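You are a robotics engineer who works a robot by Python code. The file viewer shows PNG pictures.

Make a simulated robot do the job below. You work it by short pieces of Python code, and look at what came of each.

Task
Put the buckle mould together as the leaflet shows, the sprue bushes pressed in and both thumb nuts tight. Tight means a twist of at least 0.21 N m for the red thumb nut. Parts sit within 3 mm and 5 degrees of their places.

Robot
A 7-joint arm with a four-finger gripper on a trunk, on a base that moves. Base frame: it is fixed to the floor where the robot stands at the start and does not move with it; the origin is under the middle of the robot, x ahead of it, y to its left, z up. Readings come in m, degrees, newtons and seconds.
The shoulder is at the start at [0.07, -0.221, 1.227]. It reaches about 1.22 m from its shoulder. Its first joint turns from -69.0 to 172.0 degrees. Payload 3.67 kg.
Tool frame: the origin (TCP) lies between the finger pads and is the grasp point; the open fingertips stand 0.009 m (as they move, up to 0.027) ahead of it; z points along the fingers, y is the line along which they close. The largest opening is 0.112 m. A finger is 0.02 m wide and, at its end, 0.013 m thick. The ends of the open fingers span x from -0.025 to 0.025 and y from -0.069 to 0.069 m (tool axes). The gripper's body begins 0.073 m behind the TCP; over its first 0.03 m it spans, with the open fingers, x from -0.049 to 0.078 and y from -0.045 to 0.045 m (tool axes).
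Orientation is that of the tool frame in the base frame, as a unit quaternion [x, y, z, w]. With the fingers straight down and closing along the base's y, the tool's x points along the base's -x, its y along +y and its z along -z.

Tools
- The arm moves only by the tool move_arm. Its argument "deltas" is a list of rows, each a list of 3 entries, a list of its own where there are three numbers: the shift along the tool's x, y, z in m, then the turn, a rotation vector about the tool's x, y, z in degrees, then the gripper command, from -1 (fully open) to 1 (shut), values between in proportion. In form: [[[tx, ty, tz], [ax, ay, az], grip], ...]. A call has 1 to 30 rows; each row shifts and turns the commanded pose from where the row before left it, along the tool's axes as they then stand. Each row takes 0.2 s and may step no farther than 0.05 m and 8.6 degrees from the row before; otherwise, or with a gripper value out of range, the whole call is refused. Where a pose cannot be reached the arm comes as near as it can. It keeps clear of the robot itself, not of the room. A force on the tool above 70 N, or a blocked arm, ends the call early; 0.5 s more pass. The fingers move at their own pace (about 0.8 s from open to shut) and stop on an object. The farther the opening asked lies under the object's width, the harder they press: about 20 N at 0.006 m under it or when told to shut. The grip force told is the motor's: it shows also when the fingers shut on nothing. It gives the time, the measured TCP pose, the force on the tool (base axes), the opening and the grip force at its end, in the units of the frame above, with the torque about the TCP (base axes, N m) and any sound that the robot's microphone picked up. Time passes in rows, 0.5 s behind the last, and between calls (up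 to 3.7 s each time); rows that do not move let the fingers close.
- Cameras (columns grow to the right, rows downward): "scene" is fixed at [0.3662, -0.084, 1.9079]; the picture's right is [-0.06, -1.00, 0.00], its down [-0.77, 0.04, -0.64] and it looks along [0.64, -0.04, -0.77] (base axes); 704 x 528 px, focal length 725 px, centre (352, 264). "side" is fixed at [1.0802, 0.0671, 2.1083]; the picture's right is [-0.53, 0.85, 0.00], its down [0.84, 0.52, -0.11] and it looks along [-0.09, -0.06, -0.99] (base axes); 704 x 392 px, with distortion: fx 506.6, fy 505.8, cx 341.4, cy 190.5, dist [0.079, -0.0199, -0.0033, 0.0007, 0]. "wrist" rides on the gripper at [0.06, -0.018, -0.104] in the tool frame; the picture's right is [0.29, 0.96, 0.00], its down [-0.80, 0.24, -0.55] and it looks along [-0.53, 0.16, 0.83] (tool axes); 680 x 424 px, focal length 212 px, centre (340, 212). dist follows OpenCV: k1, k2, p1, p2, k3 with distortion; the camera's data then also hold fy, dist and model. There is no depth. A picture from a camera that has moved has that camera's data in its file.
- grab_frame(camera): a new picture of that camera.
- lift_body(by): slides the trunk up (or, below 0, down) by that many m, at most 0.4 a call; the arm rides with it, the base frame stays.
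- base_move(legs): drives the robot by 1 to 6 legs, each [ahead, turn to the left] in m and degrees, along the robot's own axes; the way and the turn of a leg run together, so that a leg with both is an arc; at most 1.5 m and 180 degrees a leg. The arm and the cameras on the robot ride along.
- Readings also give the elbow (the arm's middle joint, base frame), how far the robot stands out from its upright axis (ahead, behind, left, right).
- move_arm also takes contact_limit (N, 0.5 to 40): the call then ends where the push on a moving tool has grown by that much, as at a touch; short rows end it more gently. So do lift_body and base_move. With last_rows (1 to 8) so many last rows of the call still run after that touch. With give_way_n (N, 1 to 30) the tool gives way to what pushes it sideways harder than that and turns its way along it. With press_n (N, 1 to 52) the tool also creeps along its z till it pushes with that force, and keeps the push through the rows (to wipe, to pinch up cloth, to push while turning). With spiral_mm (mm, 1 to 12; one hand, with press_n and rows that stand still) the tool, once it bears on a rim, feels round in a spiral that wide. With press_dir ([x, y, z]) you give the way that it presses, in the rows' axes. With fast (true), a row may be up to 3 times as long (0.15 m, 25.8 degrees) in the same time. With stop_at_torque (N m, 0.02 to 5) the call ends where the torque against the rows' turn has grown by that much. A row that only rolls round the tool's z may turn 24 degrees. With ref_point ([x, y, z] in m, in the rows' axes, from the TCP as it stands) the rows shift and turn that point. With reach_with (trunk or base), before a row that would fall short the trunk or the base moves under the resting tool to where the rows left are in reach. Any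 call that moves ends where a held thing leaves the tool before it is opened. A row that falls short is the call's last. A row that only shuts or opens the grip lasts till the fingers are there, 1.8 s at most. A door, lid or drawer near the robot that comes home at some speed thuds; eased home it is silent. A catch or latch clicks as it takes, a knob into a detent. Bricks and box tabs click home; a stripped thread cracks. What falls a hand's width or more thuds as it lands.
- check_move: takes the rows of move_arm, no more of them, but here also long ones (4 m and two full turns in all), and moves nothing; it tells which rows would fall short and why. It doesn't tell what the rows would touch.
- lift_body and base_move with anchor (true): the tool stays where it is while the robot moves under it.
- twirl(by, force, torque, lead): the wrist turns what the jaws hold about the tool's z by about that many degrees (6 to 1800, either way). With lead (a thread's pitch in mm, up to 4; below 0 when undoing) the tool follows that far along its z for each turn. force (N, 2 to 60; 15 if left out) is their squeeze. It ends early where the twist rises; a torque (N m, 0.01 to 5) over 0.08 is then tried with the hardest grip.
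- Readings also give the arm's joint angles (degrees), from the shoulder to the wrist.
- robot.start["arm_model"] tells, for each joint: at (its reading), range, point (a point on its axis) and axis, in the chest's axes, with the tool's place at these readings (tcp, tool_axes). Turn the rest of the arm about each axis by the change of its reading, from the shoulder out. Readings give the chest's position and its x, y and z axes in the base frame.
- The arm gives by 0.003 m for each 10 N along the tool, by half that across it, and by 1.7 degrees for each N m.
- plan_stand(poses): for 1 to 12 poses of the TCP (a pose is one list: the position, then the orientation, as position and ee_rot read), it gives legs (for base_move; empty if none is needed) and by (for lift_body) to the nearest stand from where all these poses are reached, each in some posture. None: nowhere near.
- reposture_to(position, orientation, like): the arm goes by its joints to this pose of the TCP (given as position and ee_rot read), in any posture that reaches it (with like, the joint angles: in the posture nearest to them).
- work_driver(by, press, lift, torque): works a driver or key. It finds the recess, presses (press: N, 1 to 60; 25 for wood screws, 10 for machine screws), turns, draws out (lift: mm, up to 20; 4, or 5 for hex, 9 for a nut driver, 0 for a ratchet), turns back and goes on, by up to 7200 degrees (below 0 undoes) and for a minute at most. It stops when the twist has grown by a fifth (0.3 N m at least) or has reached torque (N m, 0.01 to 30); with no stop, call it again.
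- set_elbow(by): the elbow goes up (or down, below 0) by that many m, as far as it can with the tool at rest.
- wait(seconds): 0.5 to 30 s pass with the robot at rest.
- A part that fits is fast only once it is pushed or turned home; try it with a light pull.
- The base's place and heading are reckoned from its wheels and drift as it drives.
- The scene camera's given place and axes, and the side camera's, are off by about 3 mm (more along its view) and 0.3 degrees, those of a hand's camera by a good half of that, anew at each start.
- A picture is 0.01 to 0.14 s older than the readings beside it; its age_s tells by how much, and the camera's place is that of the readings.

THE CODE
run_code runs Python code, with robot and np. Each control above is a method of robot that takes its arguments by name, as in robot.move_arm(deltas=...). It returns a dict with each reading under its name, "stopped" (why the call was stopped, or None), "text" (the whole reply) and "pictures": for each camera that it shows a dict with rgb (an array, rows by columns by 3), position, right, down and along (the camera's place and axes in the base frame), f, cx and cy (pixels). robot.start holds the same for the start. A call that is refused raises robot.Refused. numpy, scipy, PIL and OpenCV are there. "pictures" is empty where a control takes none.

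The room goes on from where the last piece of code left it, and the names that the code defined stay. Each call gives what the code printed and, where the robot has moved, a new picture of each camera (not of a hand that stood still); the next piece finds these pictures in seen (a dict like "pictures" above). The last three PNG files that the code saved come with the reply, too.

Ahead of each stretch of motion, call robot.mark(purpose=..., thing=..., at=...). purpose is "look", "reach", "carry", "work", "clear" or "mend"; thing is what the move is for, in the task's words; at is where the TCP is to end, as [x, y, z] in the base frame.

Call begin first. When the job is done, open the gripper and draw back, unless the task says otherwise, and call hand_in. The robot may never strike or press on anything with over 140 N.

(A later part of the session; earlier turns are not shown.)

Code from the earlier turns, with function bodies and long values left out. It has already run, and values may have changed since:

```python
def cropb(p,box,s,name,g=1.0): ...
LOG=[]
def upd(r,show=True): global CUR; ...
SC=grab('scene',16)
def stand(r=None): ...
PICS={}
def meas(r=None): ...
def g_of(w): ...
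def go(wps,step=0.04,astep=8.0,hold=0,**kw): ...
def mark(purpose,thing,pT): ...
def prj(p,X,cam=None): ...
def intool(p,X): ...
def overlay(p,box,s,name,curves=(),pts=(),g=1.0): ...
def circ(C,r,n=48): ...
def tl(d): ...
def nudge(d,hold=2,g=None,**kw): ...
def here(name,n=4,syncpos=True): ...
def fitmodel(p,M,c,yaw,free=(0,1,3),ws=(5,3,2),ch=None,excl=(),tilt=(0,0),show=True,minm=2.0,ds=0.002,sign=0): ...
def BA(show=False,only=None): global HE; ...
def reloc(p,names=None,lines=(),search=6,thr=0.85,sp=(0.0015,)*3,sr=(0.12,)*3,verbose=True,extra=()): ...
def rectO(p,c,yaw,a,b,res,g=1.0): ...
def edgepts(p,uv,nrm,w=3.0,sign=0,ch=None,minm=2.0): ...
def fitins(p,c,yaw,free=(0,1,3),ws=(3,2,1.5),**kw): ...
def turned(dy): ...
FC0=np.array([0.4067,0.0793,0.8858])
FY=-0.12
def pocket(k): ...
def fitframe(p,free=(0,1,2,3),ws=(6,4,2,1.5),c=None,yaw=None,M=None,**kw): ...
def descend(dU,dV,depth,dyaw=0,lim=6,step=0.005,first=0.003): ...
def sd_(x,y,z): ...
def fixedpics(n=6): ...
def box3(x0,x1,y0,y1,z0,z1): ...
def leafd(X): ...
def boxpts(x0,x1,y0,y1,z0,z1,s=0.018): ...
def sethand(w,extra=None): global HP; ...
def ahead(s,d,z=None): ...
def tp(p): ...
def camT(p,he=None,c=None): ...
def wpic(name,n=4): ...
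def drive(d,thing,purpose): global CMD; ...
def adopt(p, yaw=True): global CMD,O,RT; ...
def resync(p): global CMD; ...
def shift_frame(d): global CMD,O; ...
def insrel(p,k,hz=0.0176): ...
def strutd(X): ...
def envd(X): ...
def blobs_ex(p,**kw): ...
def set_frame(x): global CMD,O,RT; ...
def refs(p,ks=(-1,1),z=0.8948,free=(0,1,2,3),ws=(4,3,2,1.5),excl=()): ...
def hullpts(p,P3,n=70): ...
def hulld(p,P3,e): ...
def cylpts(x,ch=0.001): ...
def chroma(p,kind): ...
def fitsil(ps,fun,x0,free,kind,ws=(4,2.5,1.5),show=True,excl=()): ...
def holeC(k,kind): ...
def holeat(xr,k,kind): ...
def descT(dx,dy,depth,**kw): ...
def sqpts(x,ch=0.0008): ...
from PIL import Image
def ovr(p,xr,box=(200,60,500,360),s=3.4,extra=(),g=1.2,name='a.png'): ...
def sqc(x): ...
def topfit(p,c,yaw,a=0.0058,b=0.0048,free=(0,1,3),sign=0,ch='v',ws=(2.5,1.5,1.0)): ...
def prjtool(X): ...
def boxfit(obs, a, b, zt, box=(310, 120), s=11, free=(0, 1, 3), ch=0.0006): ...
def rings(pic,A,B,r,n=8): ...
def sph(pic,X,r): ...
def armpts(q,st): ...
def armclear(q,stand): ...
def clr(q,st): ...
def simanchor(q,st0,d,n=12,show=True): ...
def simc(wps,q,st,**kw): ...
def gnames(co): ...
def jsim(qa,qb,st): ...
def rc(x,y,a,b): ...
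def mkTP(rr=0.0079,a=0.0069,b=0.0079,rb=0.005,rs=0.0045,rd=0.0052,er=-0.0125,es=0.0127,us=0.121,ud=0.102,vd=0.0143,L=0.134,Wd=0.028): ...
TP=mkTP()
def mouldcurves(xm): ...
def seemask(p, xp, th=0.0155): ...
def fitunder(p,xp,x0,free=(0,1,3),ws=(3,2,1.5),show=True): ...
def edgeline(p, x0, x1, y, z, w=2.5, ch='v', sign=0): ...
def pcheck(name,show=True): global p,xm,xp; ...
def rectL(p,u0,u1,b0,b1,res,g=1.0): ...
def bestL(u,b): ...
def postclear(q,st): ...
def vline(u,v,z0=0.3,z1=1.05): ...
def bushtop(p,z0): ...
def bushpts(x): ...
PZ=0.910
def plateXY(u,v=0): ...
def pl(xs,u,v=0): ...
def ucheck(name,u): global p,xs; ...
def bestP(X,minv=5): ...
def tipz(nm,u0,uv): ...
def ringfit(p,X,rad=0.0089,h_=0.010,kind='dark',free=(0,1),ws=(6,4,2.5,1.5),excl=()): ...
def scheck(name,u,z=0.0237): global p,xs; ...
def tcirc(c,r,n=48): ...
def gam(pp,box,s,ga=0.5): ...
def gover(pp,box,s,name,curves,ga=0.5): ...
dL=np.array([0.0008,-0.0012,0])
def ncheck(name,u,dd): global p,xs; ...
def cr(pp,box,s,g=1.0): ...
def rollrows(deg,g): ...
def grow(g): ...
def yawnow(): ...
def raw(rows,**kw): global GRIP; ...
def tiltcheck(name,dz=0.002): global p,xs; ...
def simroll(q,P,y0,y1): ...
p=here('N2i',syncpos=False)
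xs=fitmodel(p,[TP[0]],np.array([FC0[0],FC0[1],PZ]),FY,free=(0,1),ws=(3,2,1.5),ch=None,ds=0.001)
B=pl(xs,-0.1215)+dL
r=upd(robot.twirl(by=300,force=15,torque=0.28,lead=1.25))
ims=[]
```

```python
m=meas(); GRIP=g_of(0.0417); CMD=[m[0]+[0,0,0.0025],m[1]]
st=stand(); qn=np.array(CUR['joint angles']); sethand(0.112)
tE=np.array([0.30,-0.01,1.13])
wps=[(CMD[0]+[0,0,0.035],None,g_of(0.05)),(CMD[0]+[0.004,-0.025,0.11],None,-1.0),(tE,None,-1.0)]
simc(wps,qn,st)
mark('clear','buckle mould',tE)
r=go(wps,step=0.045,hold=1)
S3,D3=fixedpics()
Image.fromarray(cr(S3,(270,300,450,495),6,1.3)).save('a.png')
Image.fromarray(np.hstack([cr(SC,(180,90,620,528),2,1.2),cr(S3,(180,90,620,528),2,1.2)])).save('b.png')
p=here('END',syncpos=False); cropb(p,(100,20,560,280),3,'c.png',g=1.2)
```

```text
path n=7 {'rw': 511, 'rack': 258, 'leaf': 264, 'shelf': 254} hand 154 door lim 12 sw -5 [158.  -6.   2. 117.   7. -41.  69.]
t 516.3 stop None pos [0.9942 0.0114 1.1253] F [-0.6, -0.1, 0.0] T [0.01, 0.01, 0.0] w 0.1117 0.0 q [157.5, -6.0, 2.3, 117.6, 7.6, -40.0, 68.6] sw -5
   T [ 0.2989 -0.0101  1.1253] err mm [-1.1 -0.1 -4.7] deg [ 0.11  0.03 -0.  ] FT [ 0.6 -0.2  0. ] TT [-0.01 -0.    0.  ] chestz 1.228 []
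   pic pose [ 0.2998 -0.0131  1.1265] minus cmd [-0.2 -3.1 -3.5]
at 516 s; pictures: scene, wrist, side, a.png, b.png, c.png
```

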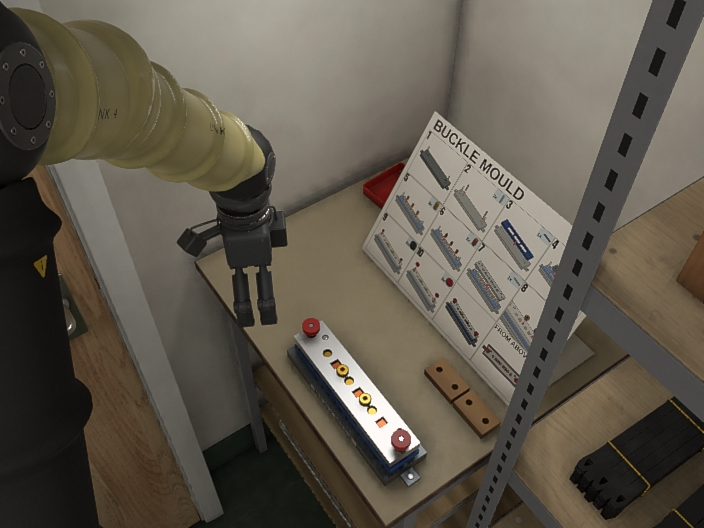

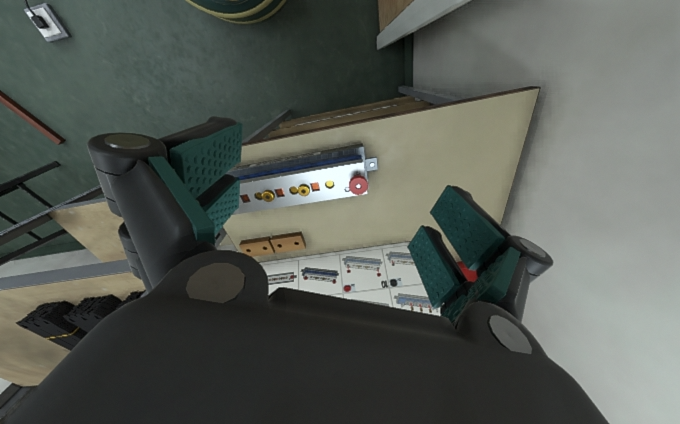

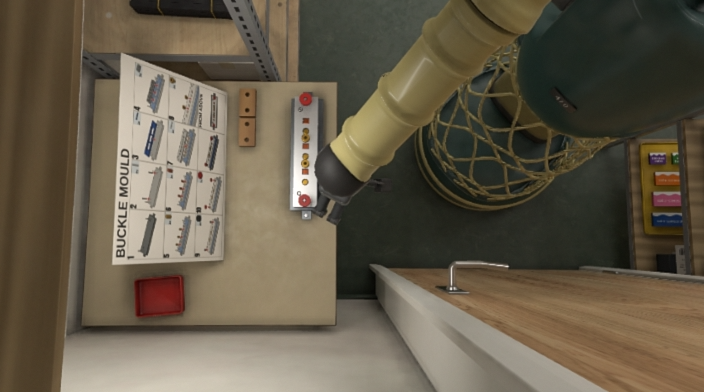

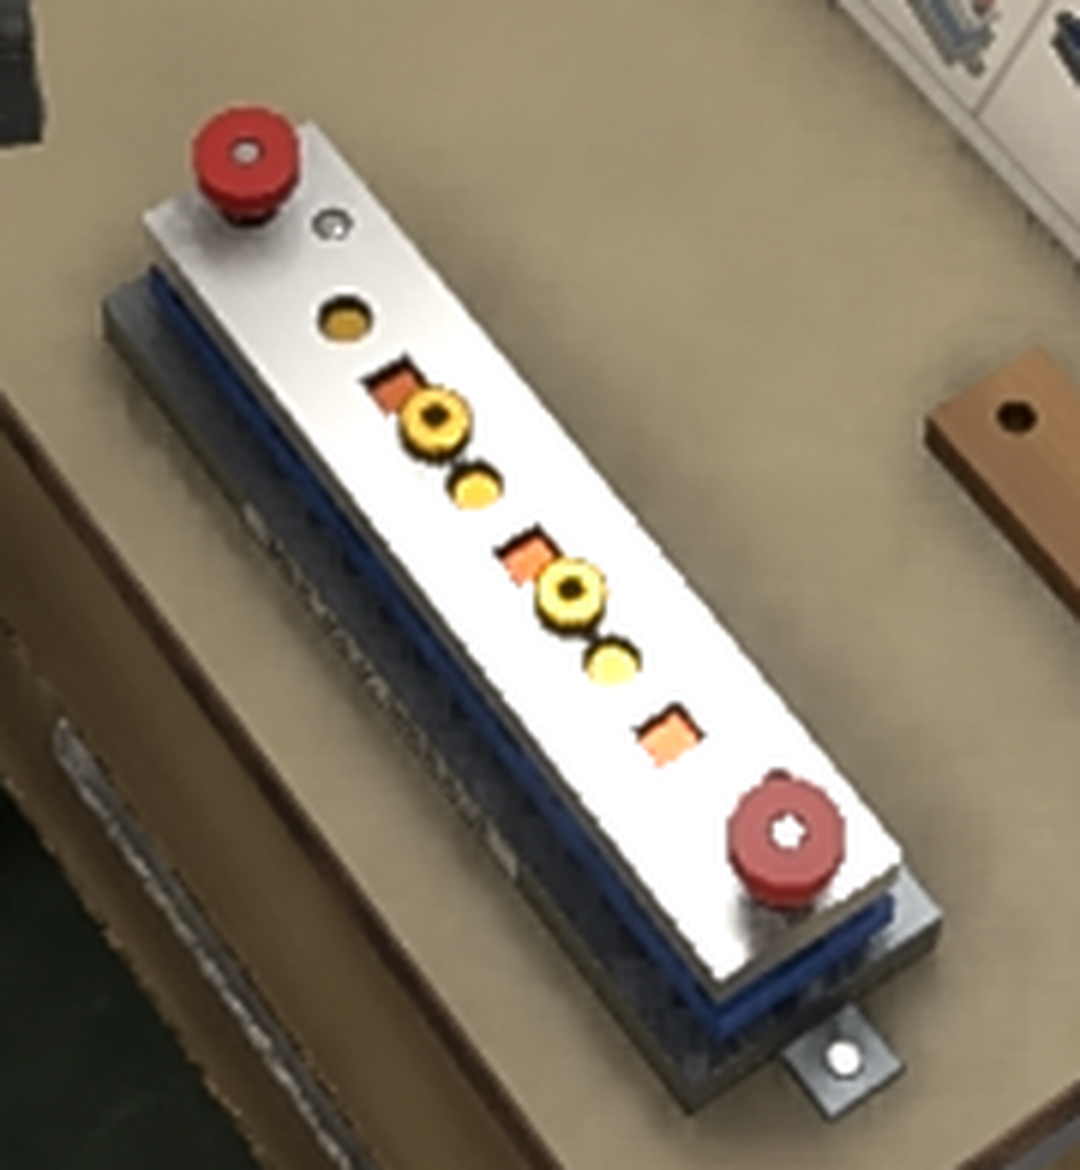

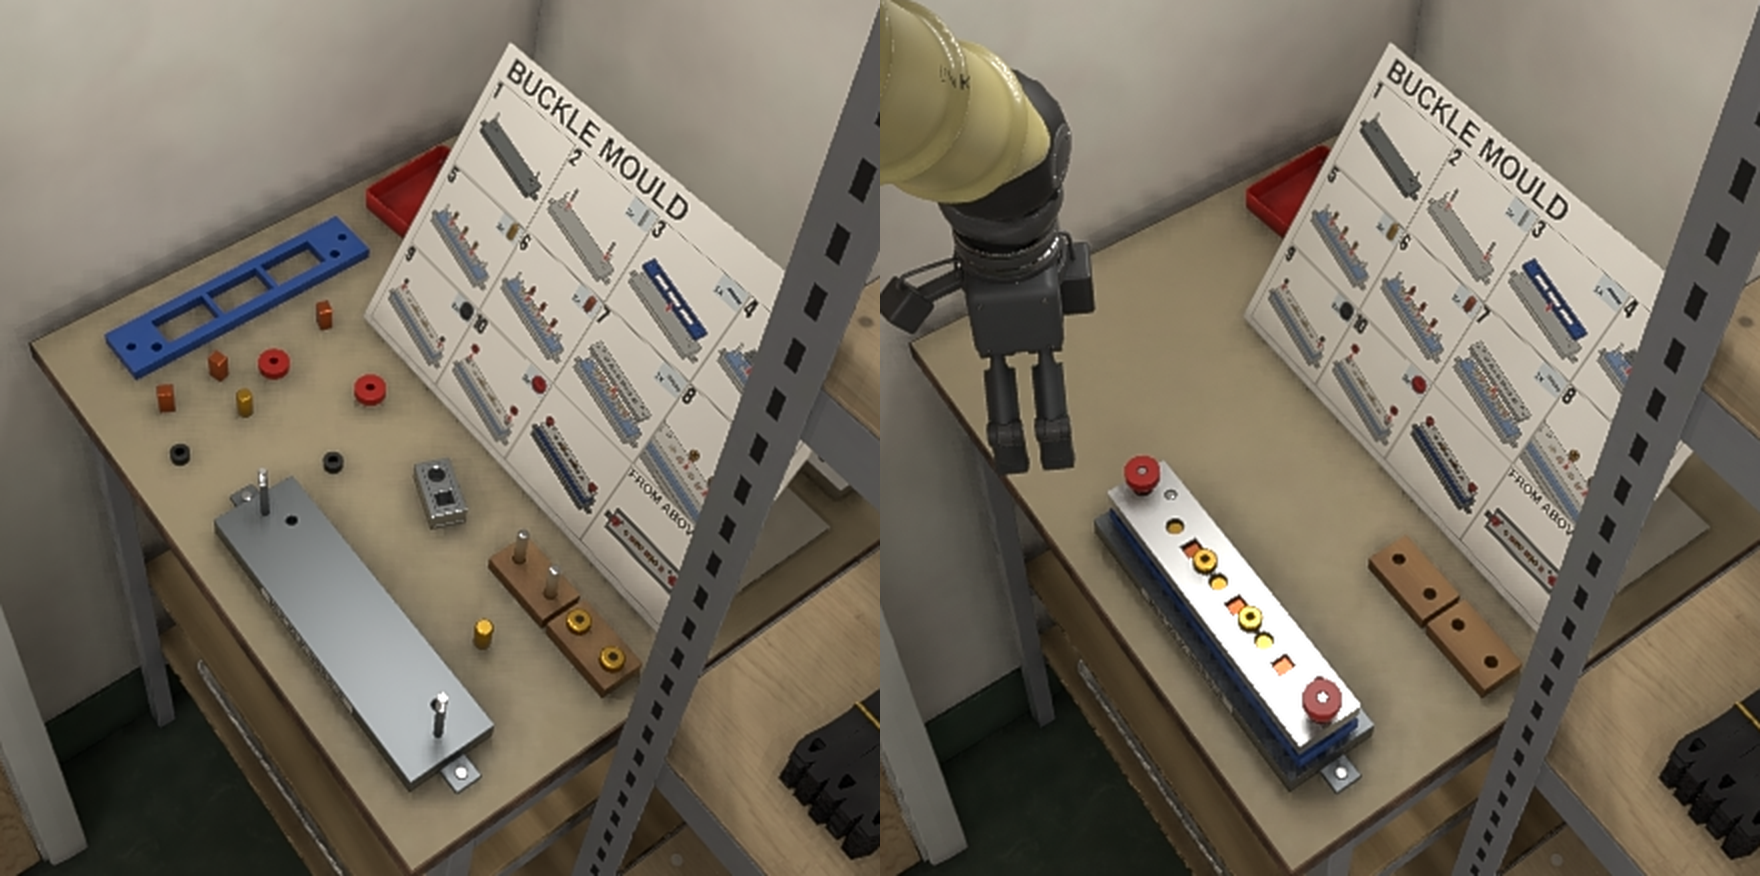

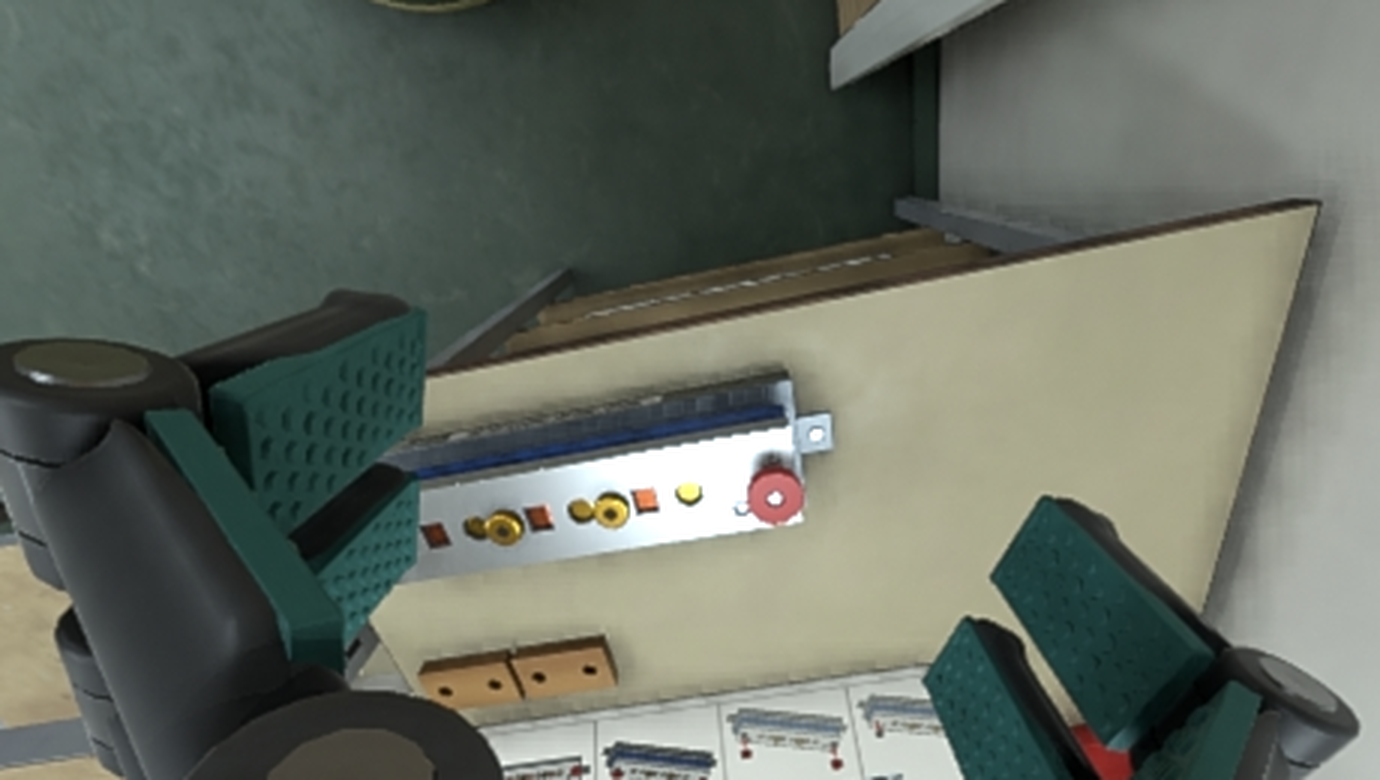

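Request:
hand_in()

```text
Handed in.
```

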